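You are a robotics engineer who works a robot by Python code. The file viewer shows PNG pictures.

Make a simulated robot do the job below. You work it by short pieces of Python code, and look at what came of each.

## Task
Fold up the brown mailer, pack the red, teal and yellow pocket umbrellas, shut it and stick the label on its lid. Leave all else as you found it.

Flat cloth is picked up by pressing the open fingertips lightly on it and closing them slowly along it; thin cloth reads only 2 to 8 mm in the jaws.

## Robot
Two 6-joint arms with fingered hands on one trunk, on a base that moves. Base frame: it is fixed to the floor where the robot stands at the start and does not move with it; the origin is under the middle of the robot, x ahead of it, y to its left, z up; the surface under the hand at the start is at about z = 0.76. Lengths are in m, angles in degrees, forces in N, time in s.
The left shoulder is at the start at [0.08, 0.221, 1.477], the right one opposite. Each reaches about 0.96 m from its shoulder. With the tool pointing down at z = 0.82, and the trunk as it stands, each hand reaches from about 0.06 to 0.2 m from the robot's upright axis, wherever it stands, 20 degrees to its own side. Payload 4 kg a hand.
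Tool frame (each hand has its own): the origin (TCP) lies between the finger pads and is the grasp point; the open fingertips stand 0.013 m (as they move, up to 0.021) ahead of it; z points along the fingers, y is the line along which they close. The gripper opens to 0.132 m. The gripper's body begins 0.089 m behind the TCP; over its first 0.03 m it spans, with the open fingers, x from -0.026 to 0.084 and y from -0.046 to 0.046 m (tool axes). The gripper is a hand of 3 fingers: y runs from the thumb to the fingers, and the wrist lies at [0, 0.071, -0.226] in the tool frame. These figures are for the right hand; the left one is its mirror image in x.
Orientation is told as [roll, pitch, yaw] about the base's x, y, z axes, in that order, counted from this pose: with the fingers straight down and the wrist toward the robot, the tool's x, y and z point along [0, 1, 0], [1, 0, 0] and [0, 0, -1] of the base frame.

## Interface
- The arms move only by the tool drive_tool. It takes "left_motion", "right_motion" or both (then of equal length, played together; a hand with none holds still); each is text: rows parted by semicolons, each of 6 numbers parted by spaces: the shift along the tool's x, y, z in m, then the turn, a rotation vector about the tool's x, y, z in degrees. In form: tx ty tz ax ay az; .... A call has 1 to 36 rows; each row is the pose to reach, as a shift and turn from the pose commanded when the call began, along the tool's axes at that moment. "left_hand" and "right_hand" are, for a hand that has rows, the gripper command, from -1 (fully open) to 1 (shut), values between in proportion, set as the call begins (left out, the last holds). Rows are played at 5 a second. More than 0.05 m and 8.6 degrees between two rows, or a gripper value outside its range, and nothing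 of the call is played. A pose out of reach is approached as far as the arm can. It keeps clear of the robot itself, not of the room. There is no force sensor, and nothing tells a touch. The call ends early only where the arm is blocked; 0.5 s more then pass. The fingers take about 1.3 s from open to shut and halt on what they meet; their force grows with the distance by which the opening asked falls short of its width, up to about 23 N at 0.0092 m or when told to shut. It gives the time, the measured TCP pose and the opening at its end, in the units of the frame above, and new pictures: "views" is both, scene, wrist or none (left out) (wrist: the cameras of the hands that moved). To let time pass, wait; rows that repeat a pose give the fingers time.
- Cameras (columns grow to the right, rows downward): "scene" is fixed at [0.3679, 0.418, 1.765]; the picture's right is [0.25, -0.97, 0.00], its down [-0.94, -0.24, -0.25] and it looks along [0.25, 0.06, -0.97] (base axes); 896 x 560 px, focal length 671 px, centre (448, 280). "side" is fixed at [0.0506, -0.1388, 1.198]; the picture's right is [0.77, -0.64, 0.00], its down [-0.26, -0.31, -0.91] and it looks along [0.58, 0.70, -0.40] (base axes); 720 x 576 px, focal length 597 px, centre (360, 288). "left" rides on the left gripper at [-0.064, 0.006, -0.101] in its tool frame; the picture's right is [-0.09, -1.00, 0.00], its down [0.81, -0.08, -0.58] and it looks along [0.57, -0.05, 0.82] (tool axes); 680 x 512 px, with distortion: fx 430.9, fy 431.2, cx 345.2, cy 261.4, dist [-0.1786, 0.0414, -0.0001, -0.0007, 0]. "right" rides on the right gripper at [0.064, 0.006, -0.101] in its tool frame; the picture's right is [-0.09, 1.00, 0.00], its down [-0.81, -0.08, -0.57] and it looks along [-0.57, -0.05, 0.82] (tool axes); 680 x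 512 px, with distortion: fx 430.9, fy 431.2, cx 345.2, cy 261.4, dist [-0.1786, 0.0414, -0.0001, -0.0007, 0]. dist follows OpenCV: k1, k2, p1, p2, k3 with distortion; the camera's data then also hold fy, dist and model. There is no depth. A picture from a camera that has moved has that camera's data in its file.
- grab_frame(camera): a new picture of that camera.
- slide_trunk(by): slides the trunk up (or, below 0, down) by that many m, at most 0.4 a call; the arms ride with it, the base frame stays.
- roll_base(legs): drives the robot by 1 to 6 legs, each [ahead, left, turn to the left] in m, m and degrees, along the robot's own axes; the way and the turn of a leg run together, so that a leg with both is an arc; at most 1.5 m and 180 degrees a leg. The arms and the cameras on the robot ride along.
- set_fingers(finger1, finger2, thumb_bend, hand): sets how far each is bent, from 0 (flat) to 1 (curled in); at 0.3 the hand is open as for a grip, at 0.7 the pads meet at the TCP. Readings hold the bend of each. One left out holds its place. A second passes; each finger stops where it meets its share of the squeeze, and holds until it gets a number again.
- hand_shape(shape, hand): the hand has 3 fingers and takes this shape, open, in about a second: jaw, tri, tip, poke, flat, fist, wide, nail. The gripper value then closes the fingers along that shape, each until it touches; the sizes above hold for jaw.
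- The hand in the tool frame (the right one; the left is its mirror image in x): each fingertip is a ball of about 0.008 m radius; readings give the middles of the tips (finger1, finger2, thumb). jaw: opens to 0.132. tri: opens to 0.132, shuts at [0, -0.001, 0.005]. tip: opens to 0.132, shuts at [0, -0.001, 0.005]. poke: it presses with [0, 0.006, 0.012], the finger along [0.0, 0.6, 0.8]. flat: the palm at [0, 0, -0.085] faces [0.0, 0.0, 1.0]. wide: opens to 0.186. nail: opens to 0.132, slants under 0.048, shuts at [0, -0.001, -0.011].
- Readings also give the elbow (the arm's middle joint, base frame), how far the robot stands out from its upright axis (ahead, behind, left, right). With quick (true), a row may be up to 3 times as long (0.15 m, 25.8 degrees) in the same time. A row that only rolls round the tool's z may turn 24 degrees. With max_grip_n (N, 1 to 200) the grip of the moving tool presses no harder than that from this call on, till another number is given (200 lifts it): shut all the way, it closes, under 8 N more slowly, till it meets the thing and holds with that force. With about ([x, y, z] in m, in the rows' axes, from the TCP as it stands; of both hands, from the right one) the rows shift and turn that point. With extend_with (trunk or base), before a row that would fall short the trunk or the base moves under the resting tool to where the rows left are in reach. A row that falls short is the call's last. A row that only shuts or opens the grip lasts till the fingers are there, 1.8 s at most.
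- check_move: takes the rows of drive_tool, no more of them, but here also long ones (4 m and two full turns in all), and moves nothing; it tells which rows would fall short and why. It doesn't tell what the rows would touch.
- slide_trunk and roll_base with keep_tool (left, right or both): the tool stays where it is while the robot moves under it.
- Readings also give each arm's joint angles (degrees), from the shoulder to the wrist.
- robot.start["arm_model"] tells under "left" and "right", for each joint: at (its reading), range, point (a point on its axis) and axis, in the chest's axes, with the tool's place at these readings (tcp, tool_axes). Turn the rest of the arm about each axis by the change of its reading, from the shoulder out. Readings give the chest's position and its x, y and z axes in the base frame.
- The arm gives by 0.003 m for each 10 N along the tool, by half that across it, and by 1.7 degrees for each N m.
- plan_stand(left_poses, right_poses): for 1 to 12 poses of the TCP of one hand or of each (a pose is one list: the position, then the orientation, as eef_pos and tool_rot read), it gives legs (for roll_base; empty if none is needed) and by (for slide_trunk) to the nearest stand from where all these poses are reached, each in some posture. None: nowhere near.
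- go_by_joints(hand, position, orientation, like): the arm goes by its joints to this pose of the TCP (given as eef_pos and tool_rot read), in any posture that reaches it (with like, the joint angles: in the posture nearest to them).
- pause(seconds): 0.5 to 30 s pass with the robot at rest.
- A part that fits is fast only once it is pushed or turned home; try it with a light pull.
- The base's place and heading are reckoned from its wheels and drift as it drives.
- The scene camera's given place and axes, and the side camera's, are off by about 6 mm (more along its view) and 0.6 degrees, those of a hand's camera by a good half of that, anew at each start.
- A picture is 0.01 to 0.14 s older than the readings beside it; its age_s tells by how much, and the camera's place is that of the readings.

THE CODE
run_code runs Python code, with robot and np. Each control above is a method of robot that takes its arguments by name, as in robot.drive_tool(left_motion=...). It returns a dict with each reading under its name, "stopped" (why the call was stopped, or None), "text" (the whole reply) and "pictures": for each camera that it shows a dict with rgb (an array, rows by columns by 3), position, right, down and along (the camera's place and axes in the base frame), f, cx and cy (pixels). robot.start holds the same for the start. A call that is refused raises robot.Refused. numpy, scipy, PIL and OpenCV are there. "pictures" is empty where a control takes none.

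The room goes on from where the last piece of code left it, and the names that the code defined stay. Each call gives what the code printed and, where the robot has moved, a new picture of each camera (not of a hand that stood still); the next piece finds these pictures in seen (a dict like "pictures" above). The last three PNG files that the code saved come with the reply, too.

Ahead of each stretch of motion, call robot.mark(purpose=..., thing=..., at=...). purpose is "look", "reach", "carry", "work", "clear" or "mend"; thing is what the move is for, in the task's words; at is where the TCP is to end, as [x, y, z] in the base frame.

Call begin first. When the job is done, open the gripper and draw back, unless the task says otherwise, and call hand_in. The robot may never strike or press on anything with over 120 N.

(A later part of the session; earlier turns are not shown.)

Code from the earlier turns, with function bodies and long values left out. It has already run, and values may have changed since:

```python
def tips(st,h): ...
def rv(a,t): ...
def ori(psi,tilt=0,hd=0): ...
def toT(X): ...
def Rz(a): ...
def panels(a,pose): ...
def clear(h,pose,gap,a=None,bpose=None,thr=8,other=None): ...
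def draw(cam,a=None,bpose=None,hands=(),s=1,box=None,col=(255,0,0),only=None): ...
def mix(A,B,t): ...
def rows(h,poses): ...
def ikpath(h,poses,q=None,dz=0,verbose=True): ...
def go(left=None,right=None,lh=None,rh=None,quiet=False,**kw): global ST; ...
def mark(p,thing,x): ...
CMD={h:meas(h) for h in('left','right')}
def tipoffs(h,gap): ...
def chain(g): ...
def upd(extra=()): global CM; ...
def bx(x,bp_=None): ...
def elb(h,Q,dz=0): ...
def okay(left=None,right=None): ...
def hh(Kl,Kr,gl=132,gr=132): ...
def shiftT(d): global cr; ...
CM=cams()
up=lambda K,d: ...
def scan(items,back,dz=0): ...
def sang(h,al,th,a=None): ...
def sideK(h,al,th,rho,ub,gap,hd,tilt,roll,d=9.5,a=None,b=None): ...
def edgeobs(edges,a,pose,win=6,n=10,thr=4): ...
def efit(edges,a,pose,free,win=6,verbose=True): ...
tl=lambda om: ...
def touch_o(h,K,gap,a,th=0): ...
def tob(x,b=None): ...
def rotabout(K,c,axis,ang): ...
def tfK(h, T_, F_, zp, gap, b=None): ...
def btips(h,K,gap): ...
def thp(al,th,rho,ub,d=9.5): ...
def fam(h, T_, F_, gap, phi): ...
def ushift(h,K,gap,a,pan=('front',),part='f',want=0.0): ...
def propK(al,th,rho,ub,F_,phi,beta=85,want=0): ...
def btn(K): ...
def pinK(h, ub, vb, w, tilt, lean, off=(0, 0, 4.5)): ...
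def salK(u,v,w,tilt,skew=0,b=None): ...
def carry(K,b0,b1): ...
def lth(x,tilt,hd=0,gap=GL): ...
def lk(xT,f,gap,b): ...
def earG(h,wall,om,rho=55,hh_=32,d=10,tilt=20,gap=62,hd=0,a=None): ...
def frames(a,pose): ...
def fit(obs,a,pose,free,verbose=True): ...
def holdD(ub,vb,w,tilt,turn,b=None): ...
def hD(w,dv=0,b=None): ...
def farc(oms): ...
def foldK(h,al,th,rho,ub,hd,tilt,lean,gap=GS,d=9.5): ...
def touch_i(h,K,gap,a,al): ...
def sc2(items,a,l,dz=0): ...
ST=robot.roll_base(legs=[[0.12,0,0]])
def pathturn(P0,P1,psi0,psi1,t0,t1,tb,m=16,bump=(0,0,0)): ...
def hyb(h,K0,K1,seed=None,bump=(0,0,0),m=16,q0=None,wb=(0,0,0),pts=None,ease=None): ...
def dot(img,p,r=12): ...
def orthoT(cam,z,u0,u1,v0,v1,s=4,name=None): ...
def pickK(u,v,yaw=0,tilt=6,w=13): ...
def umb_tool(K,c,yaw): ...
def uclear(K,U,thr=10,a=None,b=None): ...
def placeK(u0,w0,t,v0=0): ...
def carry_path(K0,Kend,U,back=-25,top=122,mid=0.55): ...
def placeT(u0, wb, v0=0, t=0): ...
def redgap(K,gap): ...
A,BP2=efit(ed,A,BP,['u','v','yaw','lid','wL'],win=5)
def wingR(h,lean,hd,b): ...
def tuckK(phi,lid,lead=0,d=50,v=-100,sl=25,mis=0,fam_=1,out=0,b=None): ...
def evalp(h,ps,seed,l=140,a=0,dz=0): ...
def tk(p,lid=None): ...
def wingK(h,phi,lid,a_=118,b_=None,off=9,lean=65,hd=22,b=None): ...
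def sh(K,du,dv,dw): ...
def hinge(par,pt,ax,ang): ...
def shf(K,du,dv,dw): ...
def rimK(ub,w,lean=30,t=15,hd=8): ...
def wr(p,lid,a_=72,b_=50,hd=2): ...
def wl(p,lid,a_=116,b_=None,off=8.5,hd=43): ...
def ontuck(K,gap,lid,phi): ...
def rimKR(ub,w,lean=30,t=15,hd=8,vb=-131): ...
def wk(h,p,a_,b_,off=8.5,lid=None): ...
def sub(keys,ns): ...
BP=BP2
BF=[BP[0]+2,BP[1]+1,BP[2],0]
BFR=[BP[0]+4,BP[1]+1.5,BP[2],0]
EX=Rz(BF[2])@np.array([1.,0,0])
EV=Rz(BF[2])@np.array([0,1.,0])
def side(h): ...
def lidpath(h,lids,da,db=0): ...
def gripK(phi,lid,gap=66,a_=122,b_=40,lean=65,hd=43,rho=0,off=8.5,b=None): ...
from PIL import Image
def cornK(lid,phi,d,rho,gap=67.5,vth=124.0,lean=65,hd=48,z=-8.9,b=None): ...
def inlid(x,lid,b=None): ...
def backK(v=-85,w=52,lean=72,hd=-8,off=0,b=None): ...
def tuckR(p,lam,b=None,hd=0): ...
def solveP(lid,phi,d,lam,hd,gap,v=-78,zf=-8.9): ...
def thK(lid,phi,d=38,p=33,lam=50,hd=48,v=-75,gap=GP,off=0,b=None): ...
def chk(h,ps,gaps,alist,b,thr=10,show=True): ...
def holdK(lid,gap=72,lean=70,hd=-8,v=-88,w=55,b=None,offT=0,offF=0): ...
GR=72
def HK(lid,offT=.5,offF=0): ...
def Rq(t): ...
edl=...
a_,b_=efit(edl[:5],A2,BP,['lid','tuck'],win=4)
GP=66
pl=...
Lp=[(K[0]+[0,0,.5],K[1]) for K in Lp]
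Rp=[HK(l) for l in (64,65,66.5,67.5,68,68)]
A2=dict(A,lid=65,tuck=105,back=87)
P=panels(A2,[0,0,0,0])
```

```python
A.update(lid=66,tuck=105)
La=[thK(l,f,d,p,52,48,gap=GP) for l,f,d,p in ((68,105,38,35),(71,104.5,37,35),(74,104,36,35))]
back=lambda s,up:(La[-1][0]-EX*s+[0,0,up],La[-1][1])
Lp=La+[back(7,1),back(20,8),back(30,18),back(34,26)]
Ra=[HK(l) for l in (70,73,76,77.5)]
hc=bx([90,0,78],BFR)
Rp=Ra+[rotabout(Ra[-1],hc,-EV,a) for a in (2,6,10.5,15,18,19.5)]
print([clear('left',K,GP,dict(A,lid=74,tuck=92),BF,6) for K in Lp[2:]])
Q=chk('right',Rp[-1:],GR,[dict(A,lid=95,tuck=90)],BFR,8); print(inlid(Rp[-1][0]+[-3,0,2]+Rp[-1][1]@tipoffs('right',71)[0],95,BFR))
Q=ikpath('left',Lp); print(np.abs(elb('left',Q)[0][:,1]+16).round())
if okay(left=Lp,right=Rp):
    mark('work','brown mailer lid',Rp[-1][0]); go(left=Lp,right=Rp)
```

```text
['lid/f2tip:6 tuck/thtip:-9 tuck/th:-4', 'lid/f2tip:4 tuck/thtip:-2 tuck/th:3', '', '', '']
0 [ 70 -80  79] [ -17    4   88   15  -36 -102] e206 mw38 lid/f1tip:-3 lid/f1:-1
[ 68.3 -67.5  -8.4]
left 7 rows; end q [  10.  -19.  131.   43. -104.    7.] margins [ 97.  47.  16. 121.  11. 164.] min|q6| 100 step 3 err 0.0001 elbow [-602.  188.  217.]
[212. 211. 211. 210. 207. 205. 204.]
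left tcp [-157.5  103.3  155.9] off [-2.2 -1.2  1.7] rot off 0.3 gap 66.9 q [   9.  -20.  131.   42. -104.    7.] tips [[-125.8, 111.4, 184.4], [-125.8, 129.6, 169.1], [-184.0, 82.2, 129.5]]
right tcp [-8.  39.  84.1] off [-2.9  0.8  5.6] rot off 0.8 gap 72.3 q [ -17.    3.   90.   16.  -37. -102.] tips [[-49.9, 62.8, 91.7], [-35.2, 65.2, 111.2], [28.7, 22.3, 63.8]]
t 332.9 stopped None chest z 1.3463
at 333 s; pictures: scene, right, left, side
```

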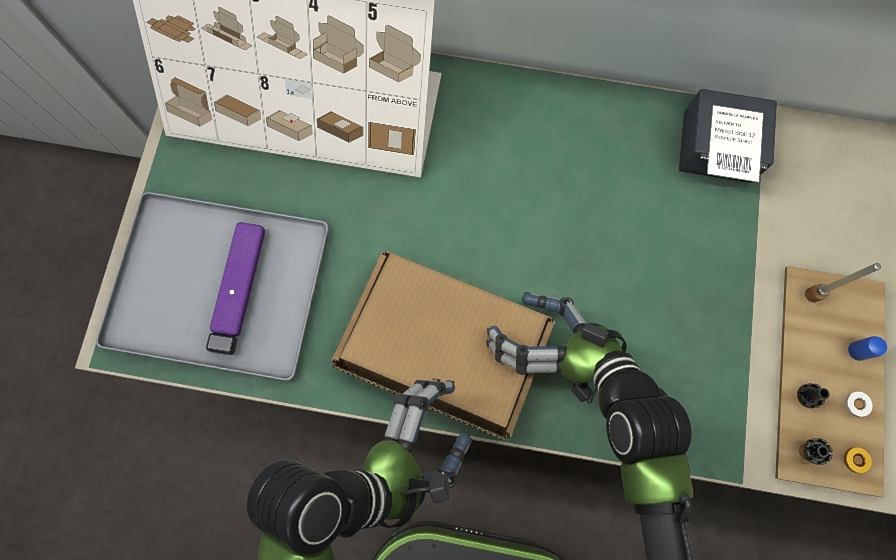

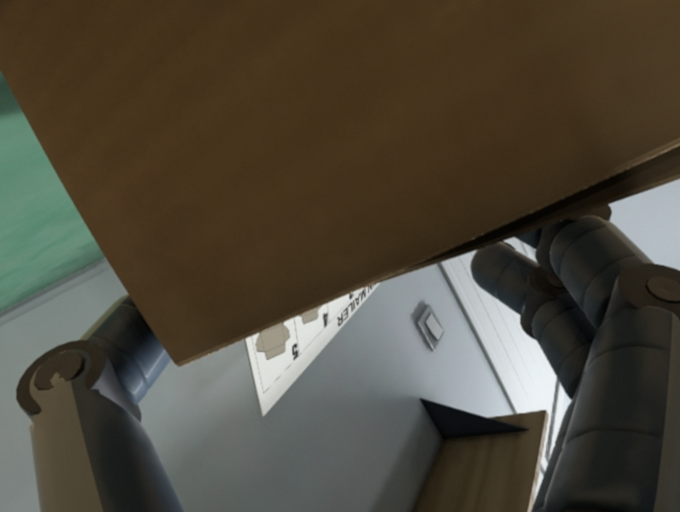

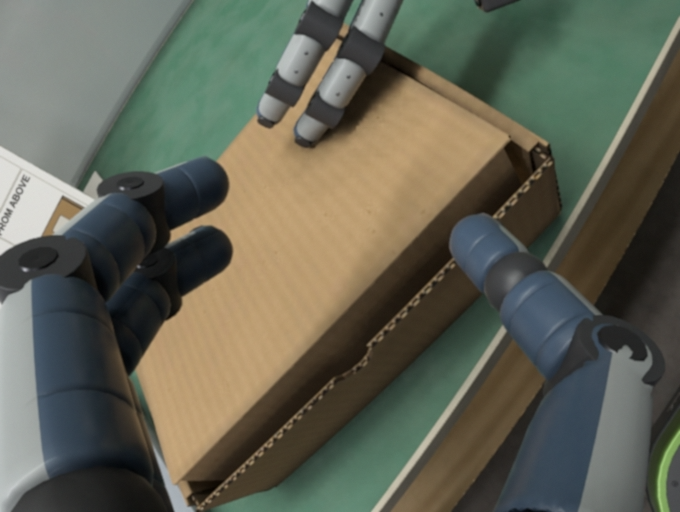

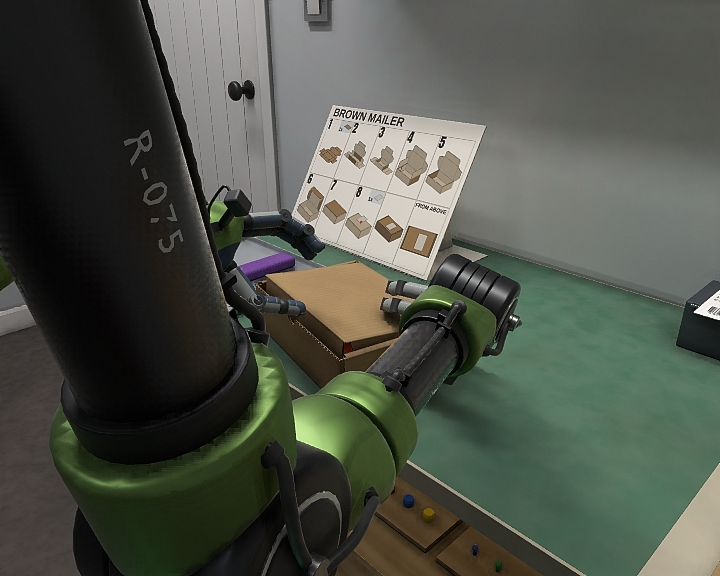

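```python
upd()
A2=dict(A,lid=89,tuck=85,back=87)
Image.fromarray(draw(CM['side'],A2,BP,s=4,box=(235,245,455,400),only=['lid','front','oR'])).save('/tmp/a.png')
Image.fromarray(draw(CM['left'],A2,BF,s=1.5,only=['lid','front','oR'])).save('/tmp/b.png')
im=Image.fromarray(CM['scene']['rgb']); w=Image.new('RGB',(1400,640)); w.paste(im.crop((250,70,430,180)).resize((900,550),Image.LANCZOS),(0,0)); w.paste(im.crop((675,80,785,195)).resize((495,518),Image.LANCZOS),(905,0)); w.save('/tmp/c.png')
s0=np.array([0,45,40,0,-40,0.])
for dz in (0,-0.04,-0.08):
  for tilt in (90,80,70):
    K=(np.array([272,-254,72.]),ori(0,tilt,0)); r=evalp('right',[K,K],s0,l=0,a=0,dz=dz); print(dz,tilt,r[0][-1].round(),r[2:],elb('right',r[0][-1:],dz)[0].round())
print(ori(0,80,0).round(2))
```

```text
0 90 [  0.  45.  16.   5. -11.  -6.] (4, 233, 11) [[-238. -247.  344.]]
0 80 [  0.  43.  27.   2. -30.  -3.] (0, 232, 30) [[-245. -247.  336.]]
0 70 [  0.  46.  27.   1. -43.  -2.] (0, 232, 43) [[-232. -247.  352.]]
-0.04 90 [  0.  36.  39.   2. -26.  -3.] (0, 232, 26) [[-275. -246.  265.]]
-0.04 80 [  0.  37.  44.   1. -41.  -2.] (0, 232, 41) [[-270. -246.  270.]]
-0.04 70 [  0.  41.  43.   1. -54.  -2.] (0, 232, 54) [[-252. -246.  288.]]
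-0.08 90 [  0.  33.  51.   2. -35.  -3.] (0, 231, 35) [[-291. -246.  212.]]
-0.08 80 [  0.  35.  54.   1. -50.  -2.] (0, 231, 50) [[-279. -246.  221.]]
-0.08 70 [  0.  40.  52.   1. -62.  -2.] (0, 231, 62) [[-259. -246.  241.]]
[[ 0.    0.17  0.98]
 [ 1.    0.    0.  ]
 [ 0.    0.98 -0.17]]
at 333 s; pictures: a.png, b.png, c.png
```

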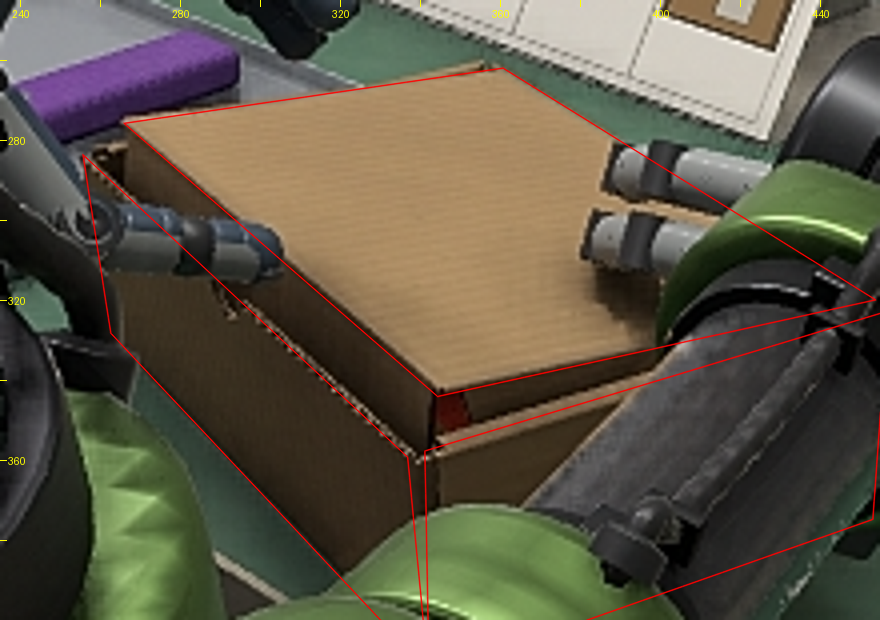

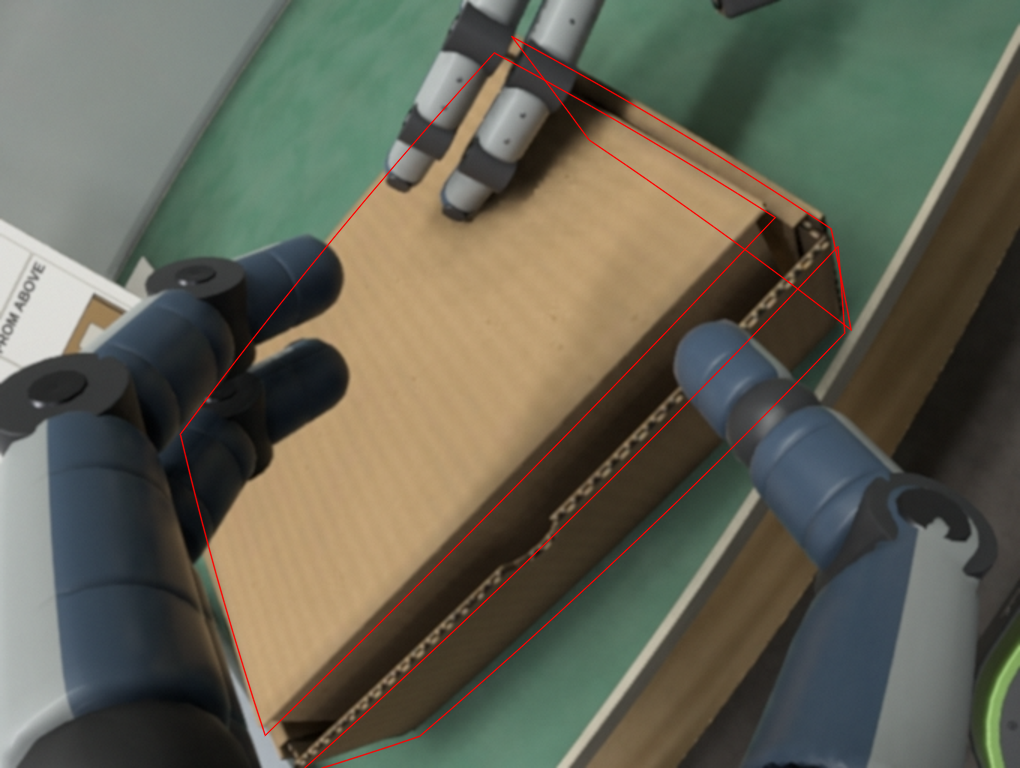

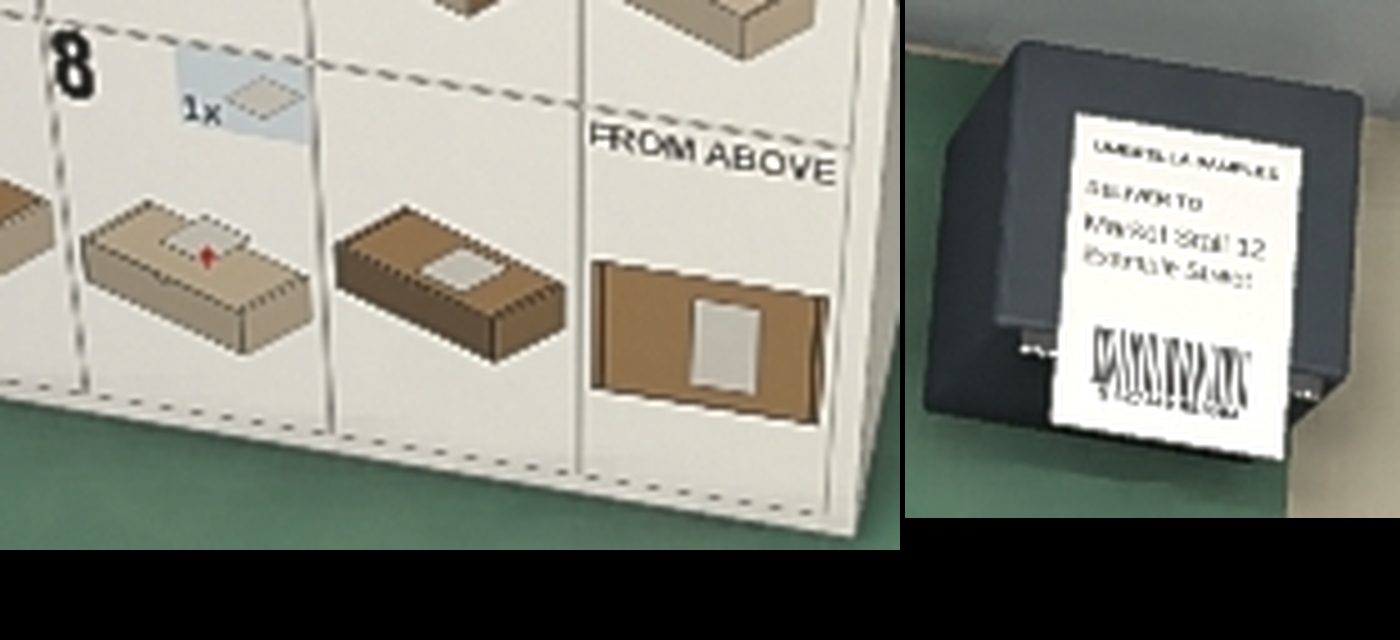

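```python
def labR(hd,pitch,diag):
    # label heading hd (deg), pitched down by pitch about its far edge; hand gripped with heading diag relative to the label, tilt 84
    return Rz(hd)@rv([0,1,0],np.radians(pitch))@Rz(diag)@ori(0,84,0)
for u in (-20,40,100):
  for v in (-20,-60,-100):
    for diag in (20,):
        K=(np.array([u,v,120.]),labR(0,20,diag))
        Km=(np.array([20,-120,190.]),mix(CMD['right'],K,.5)[1])
        t=robot.check_move(right_motion=rows('right',[(CMD['right'][0]+[0,-40,90],CMD['right'][1]),Km,K]))['text']
        Q=ikpath('right',[K,K],q=np.array([-10,15,100,20,-60,0.]),verbose=False)
        print(u,v,diag,Q[-1].round(),elb('right',Q)[0][-1].round(),t[:230].replace('\n',' '))
print(np.array(chain(8.3)).round(1))
```

```text
-20 -20 20 [-24.   0. 107.   4. -82.   6.] [-491. -224.  210.] every row is in reach right fingertips at the last pose, as now bent (base frame): [[0.585, 0.321, 0.924], [0.593, 0.299, 0.919], [0.549, 0.304, 0.841]]
-20 -60 20 [-18.  -2. 110.   7. -83.   0.] [-502. -232.  208.] every row is in reach right fingertips at the last pose, as now bent (base frame): [[0.588, 0.281, 0.924], [0.596, 0.259, 0.919], [0.552, 0.264, 0.841]]
-20 -100 20 [-12.  -3. 111.  10. -84.  -6.] [-511. -236.  208.] every row is in reach right fingertips at the last pose, as now bent (base frame): [[0.591, 0.241, 0.923], [0.599, 0.219, 0.919], [0.555, 0.224, 0.84]]
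40 -20 20 [-21.   9.  97.   6. -81.   3.] [-439. -208.  220.] every row is in reach right fingertips at the last pose, as now bent (base frame): [[0.645, 0.325, 0.923], [0.653, 0.303, 0.919], [0.609, 0.308, 0.841]]
40 -60 20 [-16.   7. 100.   8. -82.  -2.] [-447. -219.  217.] every row is in reach right fingertips at the last pose, as now bent (base frame): [[0.648, 0.285, 0.923], [0.656, 0.263, 0.919], [0.612, 0.268, 0.84]]
40 -100 20 [-10.   6. 101.  10. -83.  -7.] [-454. -228.  215.] every row is in reach right fingertips at the last pose, as now bent (base frame): [[0.65, 0.245, 0.923], [0.659, 0.223, 0.919], [0.615, 0.228, 0.84]]
100 -20 20 [-18.  17.  85.   7. -78.  -0.] [-386. -195.  238.] every row is in reach right fingertips at the last pose, as now bent (base frame): [[0.704, 0.33, 0.923], [0.713, 0.308, 0.919], [0.669, 0.312, 0.84]]
100 -60 20 [-14.  16.  88.   9. -79.  -5.] [-392. -209.  234.] every row is in reach right fingertips at the last pose, as now bent (base frame): [[0.707, 0.29, 0.923], [0.716, 0.268, 0.918], [0.672, 0.272, 0.84]]
100 -100 20 [ -9.  15.  89.  11. -80.  -9.] [-397. -221.  231.] every row is in reach right fingertips at the last pose, as now bent (base frame): [[0.71, 0.25, 0.923], [0.719, 0.228, 0.918], [0.675, 0.233, 0.84]]
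[[ 30.5 -89. ]
 [ 40.3 -37.9]
 [ 22.  -11.1]
 [  8.3   4.8]]
at 333 s; pictures: scene, side
```

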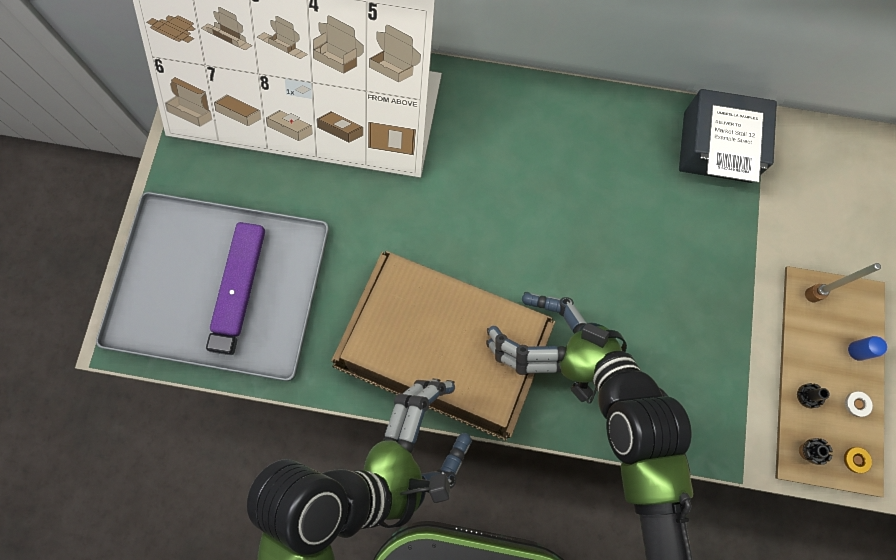

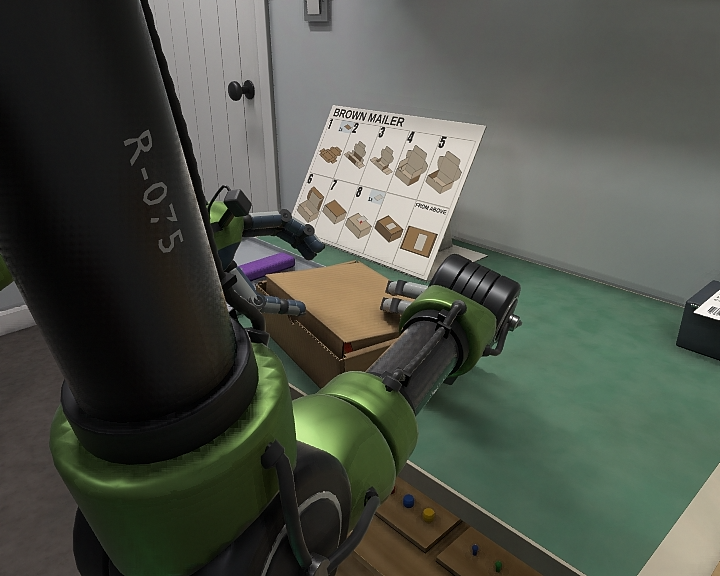

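```python
for u in (-40,0):
  for v in (20,70,115):
    for diag in (0,20):
        K=(np.array([u,v,120.]),labR(0,20,diag))
        Km=(np.array([20,-120,190.]),mix(CMD['right'],K,.5)[1])
        t=robot.check_move(right_motion=rows('right',[(CMD['right'][0]+[0,-40,90],CMD['right'][1]),Km,K]))['text']
        Q=ikpath('right',[K,K],q=np.array([-10,15,100,20,-60,0.]),verbose=False)
        print(u,v,diag,Q[-1].round(),elb('right',Q)[0][-1].round(),t[:200].replace('\n',' ').split('right fingertips')[0])
```

```text
-40 20 0 [-40.   5. 102. -15. -89.  37.] [-472. -194.  214.] every row is in reach 
-40 20 20 [-31.   0. 107.   1. -82.  12.] [-493. -220.  210.] every row is in reach 
-40 70 0 [-45.  10.  96. -17. -89.  42.] [-454. -167.  222.] right hand would fall short: row 3 (row 3: the arm would meet the other arm; short by 0.01 m and 3.0 degrees; the last pose is in reach with the trunk moved by -0.05 m; with extend_with the robot look
-40 70 20 [-37.   4. 103.  -1. -81.  18.] [-474. -201.  213.] every row is in reach 
-40 115 0 [-49.  15.  89. -18. -88.  46.] [-438. -139.  232.] right hand would fall short: row 3 (row 3: the arm would meet the other arm; short by 0.047 m and 10.0 degrees; the last pose is in reach with the trunk moved by -0.05 m; with extend_with the robot lo
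-40 115 20 [-42.   8.  98.  -3. -80.  23.] [-457. -179.  219.] every row is in reach 
0 20 0 [-37.  10.  97. -14. -87.  34.] [-445. -179.  222.] every row is in reach 
0 20 20 [-28.   6. 101.   3. -81.   9.] [-462. -206.  215.] every row is in reach 
0 70 0 [-42.  15.  90. -16. -86.  39.] [-429. -153.  231.] every row is in reach 
0 70 20 [-34.   9.  97.   0. -80.  15.] [-445. -187.  221.] every row is in reach 
0 115 0 [-46.  19.  83. -17. -86.  44.] [-414. -126.  244.] right hand would fall short: row 3 (row 3: the arm would meet the other arm; short by 0.021 m and 5.0 degrees; the last pose is in reach with the trunk moved by -0.05 m; with extend_with the robot loo
0 115 20 [-38.  13.  91.  -2. -79.  20.] [-430. -165.  228.] every row is in reach
at 333 s; pictures: scene, side
```

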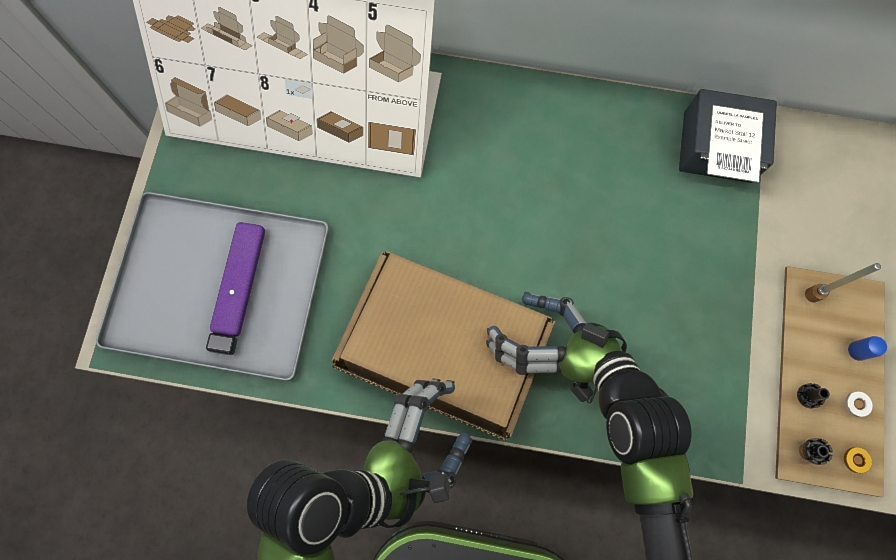

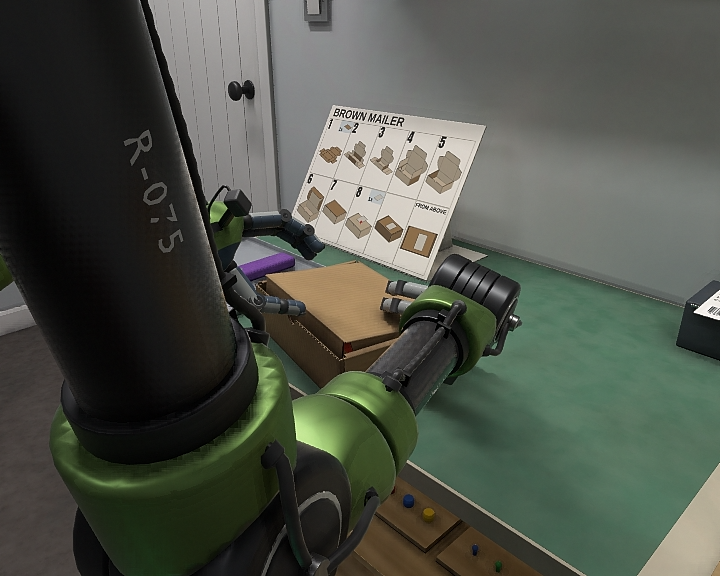

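```python
A.update(lid=89,tuck=85,back=87)
K0=CMD['left']; f2=toT(tips(ST,'left'))[1]; print(tob(f2).round(1))
def LK(u,w): return (K0[0]+bx([u,-17,w])-f2,K0[1])
Lp=[LK(-66,160),LK(-63,136),LK(-61,112),LK(-60,99),LK(-60,91),LK(-60,85),LK(-60,81.5)]
Q=chk('left',Lp,GP,[A],BF,8)
Rn=CMD['right']; Rp=[Rn]*4+[shf(Rn,0,0,-1),shf(Rn,0,0,-2.5),shf(Rn,0,0,-3.5)]
print(hh(Lp[-1],Rp[-1],66,72),clear('right',Rp[-1],72,dict(A,lid=93),BFR,8))
if okay(left=Lp,right=Rp):
    mark('work','brown mailer lid',Lp[-1][0]); go(left=Lp,right=Rp)
```

```text
[-66.8 -17.5 169.1]
0 [-89 -48 145] [  10  -19  129   42 -103    6] e205 mw110 
1 [-86 -48 121] [   9  -19  125   42 -100    3] e205 mw86 
2 [-84 -48  97] [  9 -20 121  41 -96   0] e205 mw62 front/thtip:3 front/th:8
3 [-83 -48  84] [  9 -20 119  41 -95  -1] e205 mw49 front/thtip:3 front/th:8 lid/f2tip:0 lid/f2:3
4 [-83 -48  76] [  9 -20 118  41 -94  -2] e205 mw41 front/thtip:4 lid/f2tip:-8 lid/f2:-5 lid/f1tip:7 tuck/f2:3 tuck/f2tip:7
5 [-83 -48  70] [  9 -20 117  41 -93  -2] e205 mw35 front/thtip:4 lid/f2:-8 lid/f2tip:-4 lid/f1tip:1 lid/f1:4 tuck/f2:0
6 [-83 -48  67] [  9 -20 116  41 -92  -3] e205 mw32 front/thtip:4 lid/f2:-9 lid/f1tip:-2 lid/f2tip:-1 lid/f1:1 tuck/f2:-3
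(69, 'f1tip', 'f1') lid/f1tip:-6 lid/f1:-4
left tcp [-149.9  100.7   68.1] off [-1.4 -2.8  1.4] rot off 0.3 gap 67.2 q [  8. -20. 117.  40. -92.  -2.] tips [[-118.4, 108.7, 96.7], [-117.1, 128.3, 82.2], [-176.4, 79.6, 41.6]]
right tcp [-8.6 39.4 77.2] off [-3.5  1.1  2.2] rot off 0.6 gap 71.5 q [ -17.    3.   89.   16.  -36. -102.] tips [[-47.2, 61.0, 82.7], [-35.8, 65.7, 104.1], [28.1, 22.5, 57.1]]
t 334.8 stopped None chest z 1.3463
at 335 s; pictures: scene, right, left, side
```

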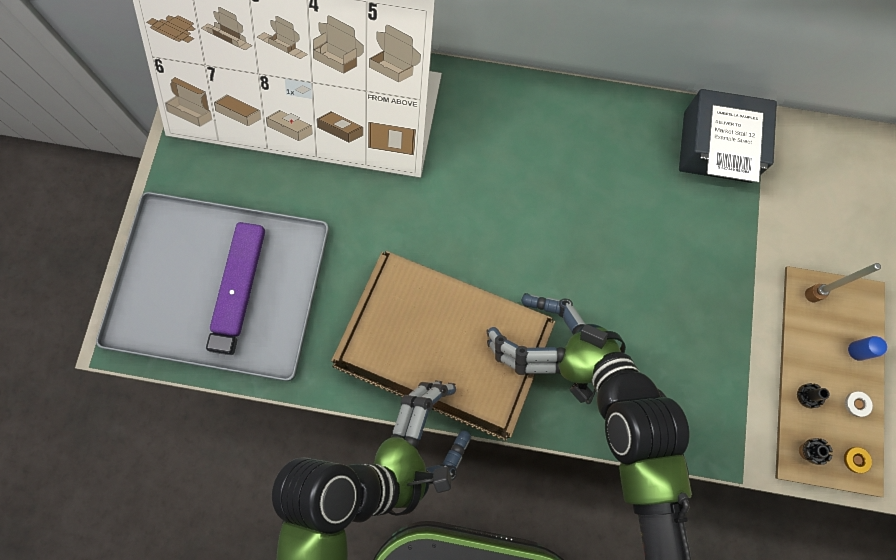

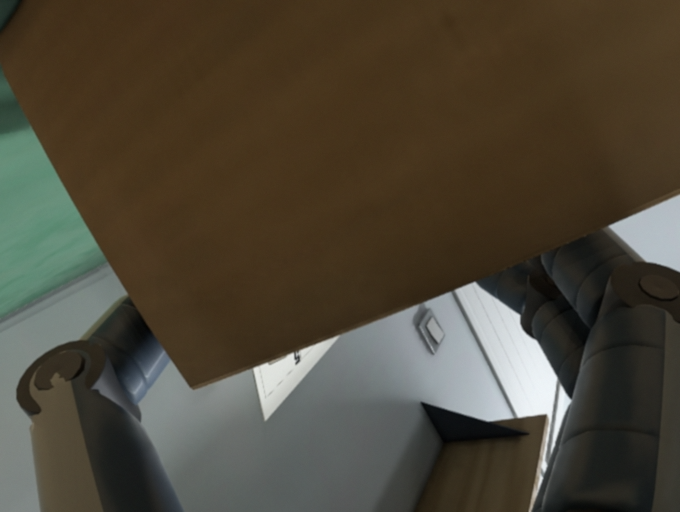

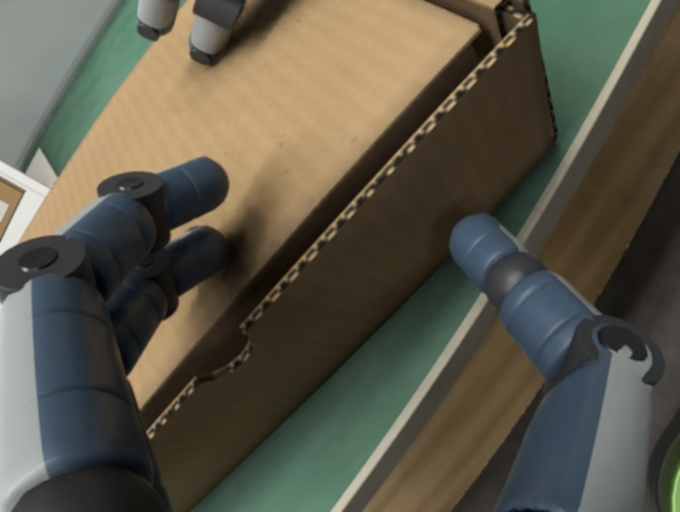

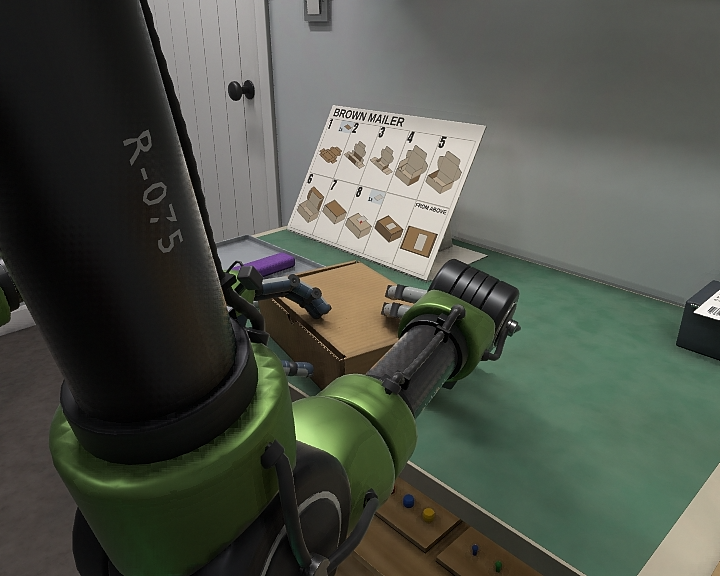

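```python
upd()
A2=dict(A,lid=93.5,tuck=85,back=87)
Image.fromarray(draw(CM['side'],None,None,s=5,box=(255,245,425,390))).save('/tmp/a.png')
Image.fromarray(draw(CM['side'],A2,BP,s=5,box=(255,245,425,390),only=['lid','front','oR'])).save('/tmp/c.png')
Image.fromarray(draw(CM['left'],A2,BF,s=1.5,only=['lid','front','oR'])).save('/tmp/b.png')
```

```text
at 335 s; pictures: a.png, c.png, b.png
```

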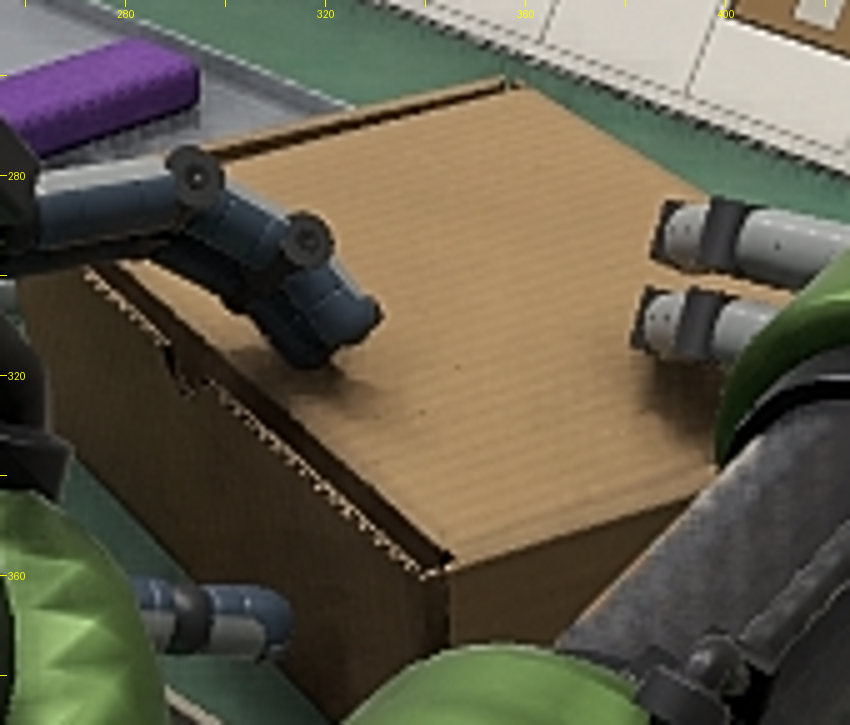

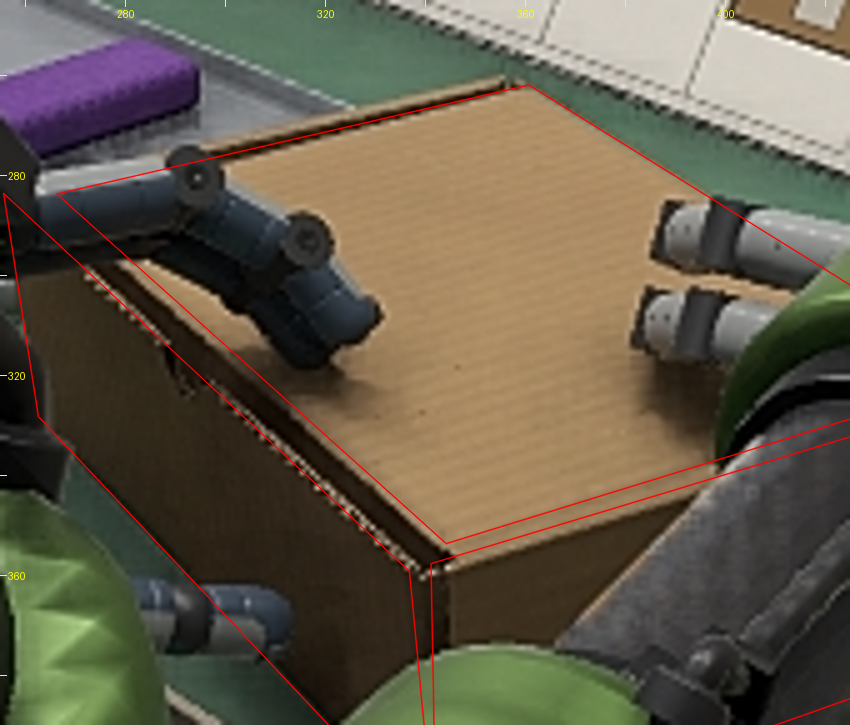

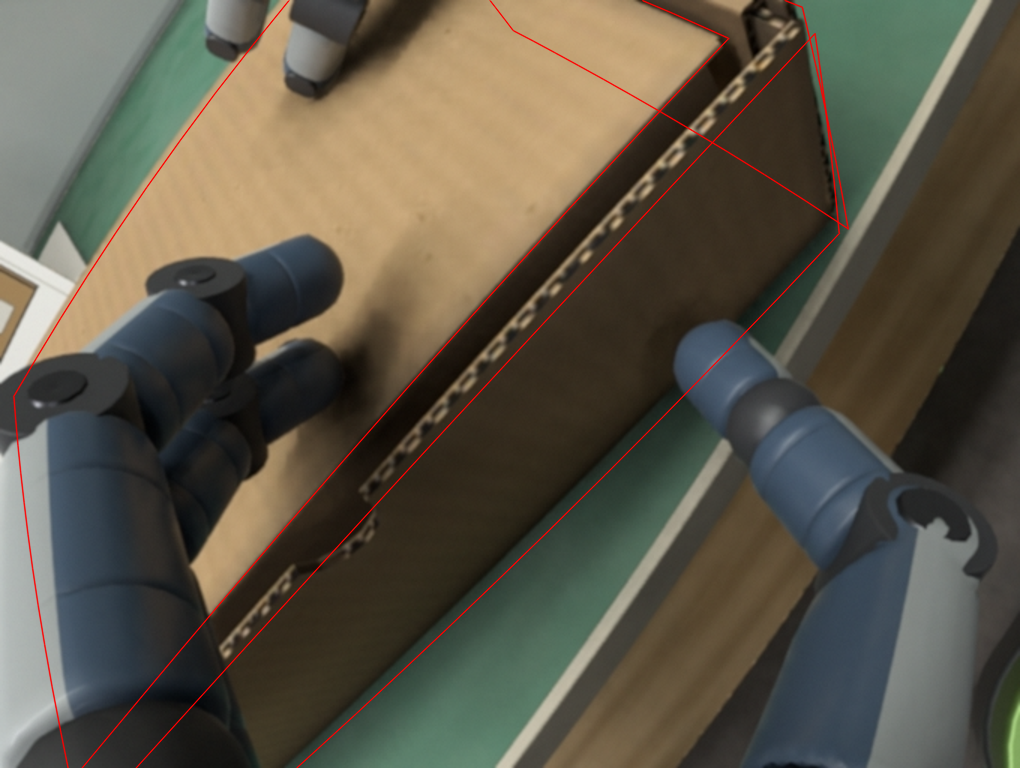

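```python
A.update(lid=94,tuck=85,back=87)
c0=np.array([BF[0],BF[1],0.]); c1=np.array([12,74,0.]); dy=13.2
def mv(K,t,dw=0):
    K2=rotabout(K,c0,[0,0,1],dy*t); return K2[0]+(c1-c0)*t+[0,0,dw],K2[1]
ts=[0,.06,.2,.4,.6,.8,.94,1]
Lp=[mv(CMD['left'],t,-1.2) for t in ts]; Rp=[mv(CMD['right'],t,-1.0) for t in ts]
for h,ps in(('left',Lp),('right',Rp)):
    Q=ikpath(h,ps); print(np.abs(elb(h,Q)[0][:,1]+16).round())
if okay(left=Lp,right=Rp):
    mark('carry','brown mailer',Rp[-1][0]); go(left=Lp,right=Rp)
```

```text
left 8 rows; end q [-13. -11. 109.  33. -73.  26.] margins [ 94.  46.  31. 123.  23. 146.] min|q6| 73 step 6 err 0.0000 elbow [-552.  210.  210.]
[206. 208. 214. 220. 225. 227. 226. 226.]
right 8 rows; end q [  -6.   24.   59.   47.  -41. -143.] margins [ 90.  70.  57. 117.  74.  29.] min|q6| 35 step 9 err 0.0000 elbow [-340. -224.  259.]
[205. 205. 204. 203. 204. 205. 207. 208.]
left tcp [-72.6  27.1  66.5] off [-1.6  1.3  1. ] rot off 0.8 gap 67.8 q [-14. -12. 110.  31. -72.  27.] tips [[-43.8, 42.1, 95.2], [-47.0, 62.2, 81.8], [-93.2, -0.3, 39.5]]
right tcp [78.5 -5.6 77.7] off [-5.1 -0.8  3.7] rot off 0.6 gap 71.7 q [  -6.   23.   62.   46.  -43. -141.] tips [[35.0, 7.9, 83.7], [46.1, 13.9, 104.6], [118.0, -13.9, 57.6]]
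t 337.0 stopped None chest z 1.3463
at 337 s; pictures: scene, right, left, side
```

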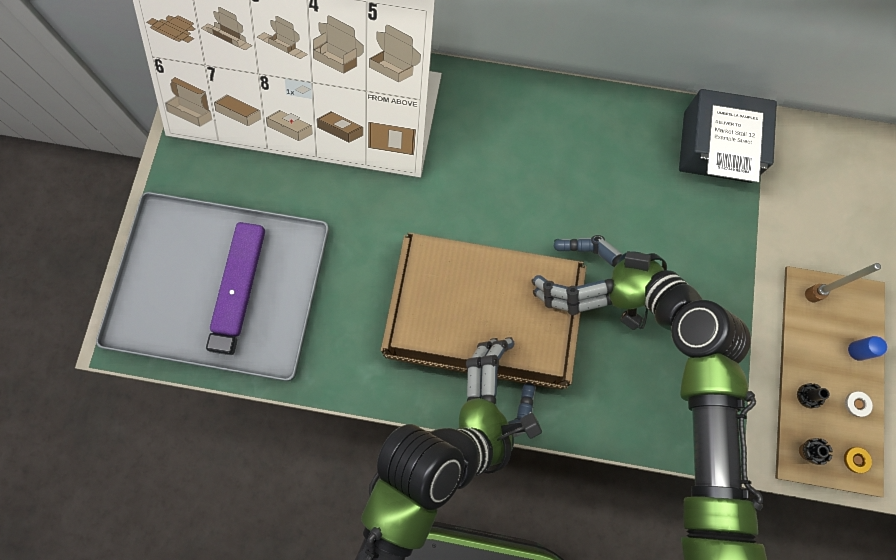

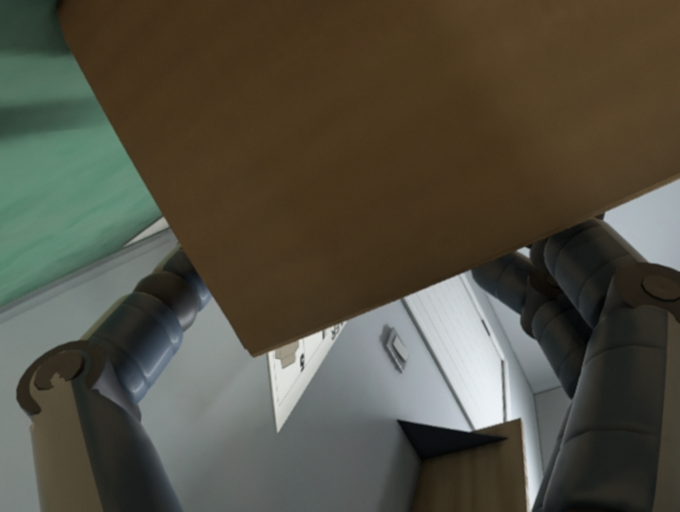

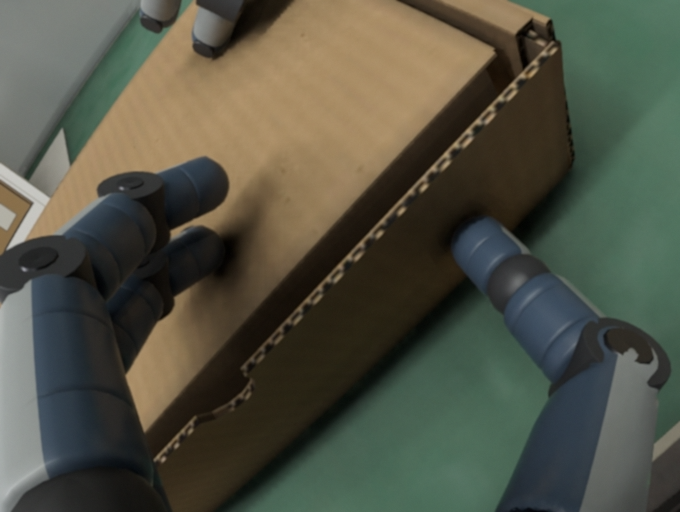

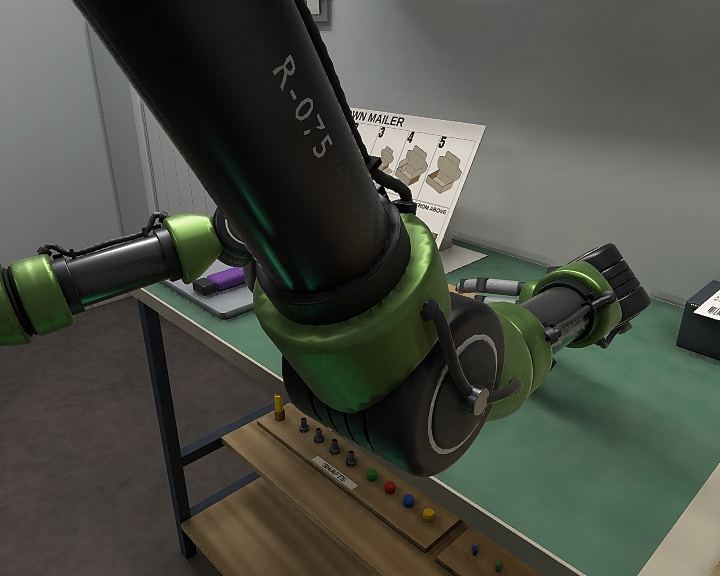

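```python
KL=CMD['left']; KR=CMD['right']
Lp=[shf(KL,-2,0,5),shf(KL,-6,4,18),shf(KL,-9,14,42),shf(KL,-10,24,62)]
Rp=[shf(KR,0,0,5),shf(KR,1,-4,17),shf(KR,4,-20,34),shf(KR,6,-40,44)]
for h,ps in(('left',Lp),('right',Rp)):
    Q=ikpath(h,ps)
if okay(left=Lp,right=Rp):
    mark('clear','brown mailer',Rp[-1][0]); go(left=Lp,right=Rp)
```

```text
left 4 rows; end q [ -8. -11. 119.  33. -84.  28.] margins [ 94.  54.  28. 131.  31. 144.] min|q6| 73 step 4 err 0.0000 elbow [-554.  208.  210.]
right 4 rows; end q [  -1.   22.   70.   44.  -50. -139.] margins [101.  88.  58. 118.  65.  30.] min|q6| 42 step 4 err 0.0000 elbow [-352. -238.  252.]
left tcp [-76.3  49.6 126.8] off [-1.2 -1.9 -0.7] rot off 0.4 gap 66.1 q [ -9. -12. 120.  32. -83.  29.] tips [[-47.5, 64.8, 155.3], [-50.8, 82.0, 139.5], [-95.3, 23.3, 100.9]]
right tcp [ 77.1 -44.6 118.5] off [-3.1  0.6  0.5] rot off 0.4 gap 71.7 q [  -1.   21.   72.   43.  -51. -138.] tips [[33.7, -30.9, 124.4], [44.7, -24.9, 145.3], [116.8, -52.9, 98.5]]
t 338.5 stopped None chest z 1.3475
at 338 s; pictures: scene, right, left, side
```

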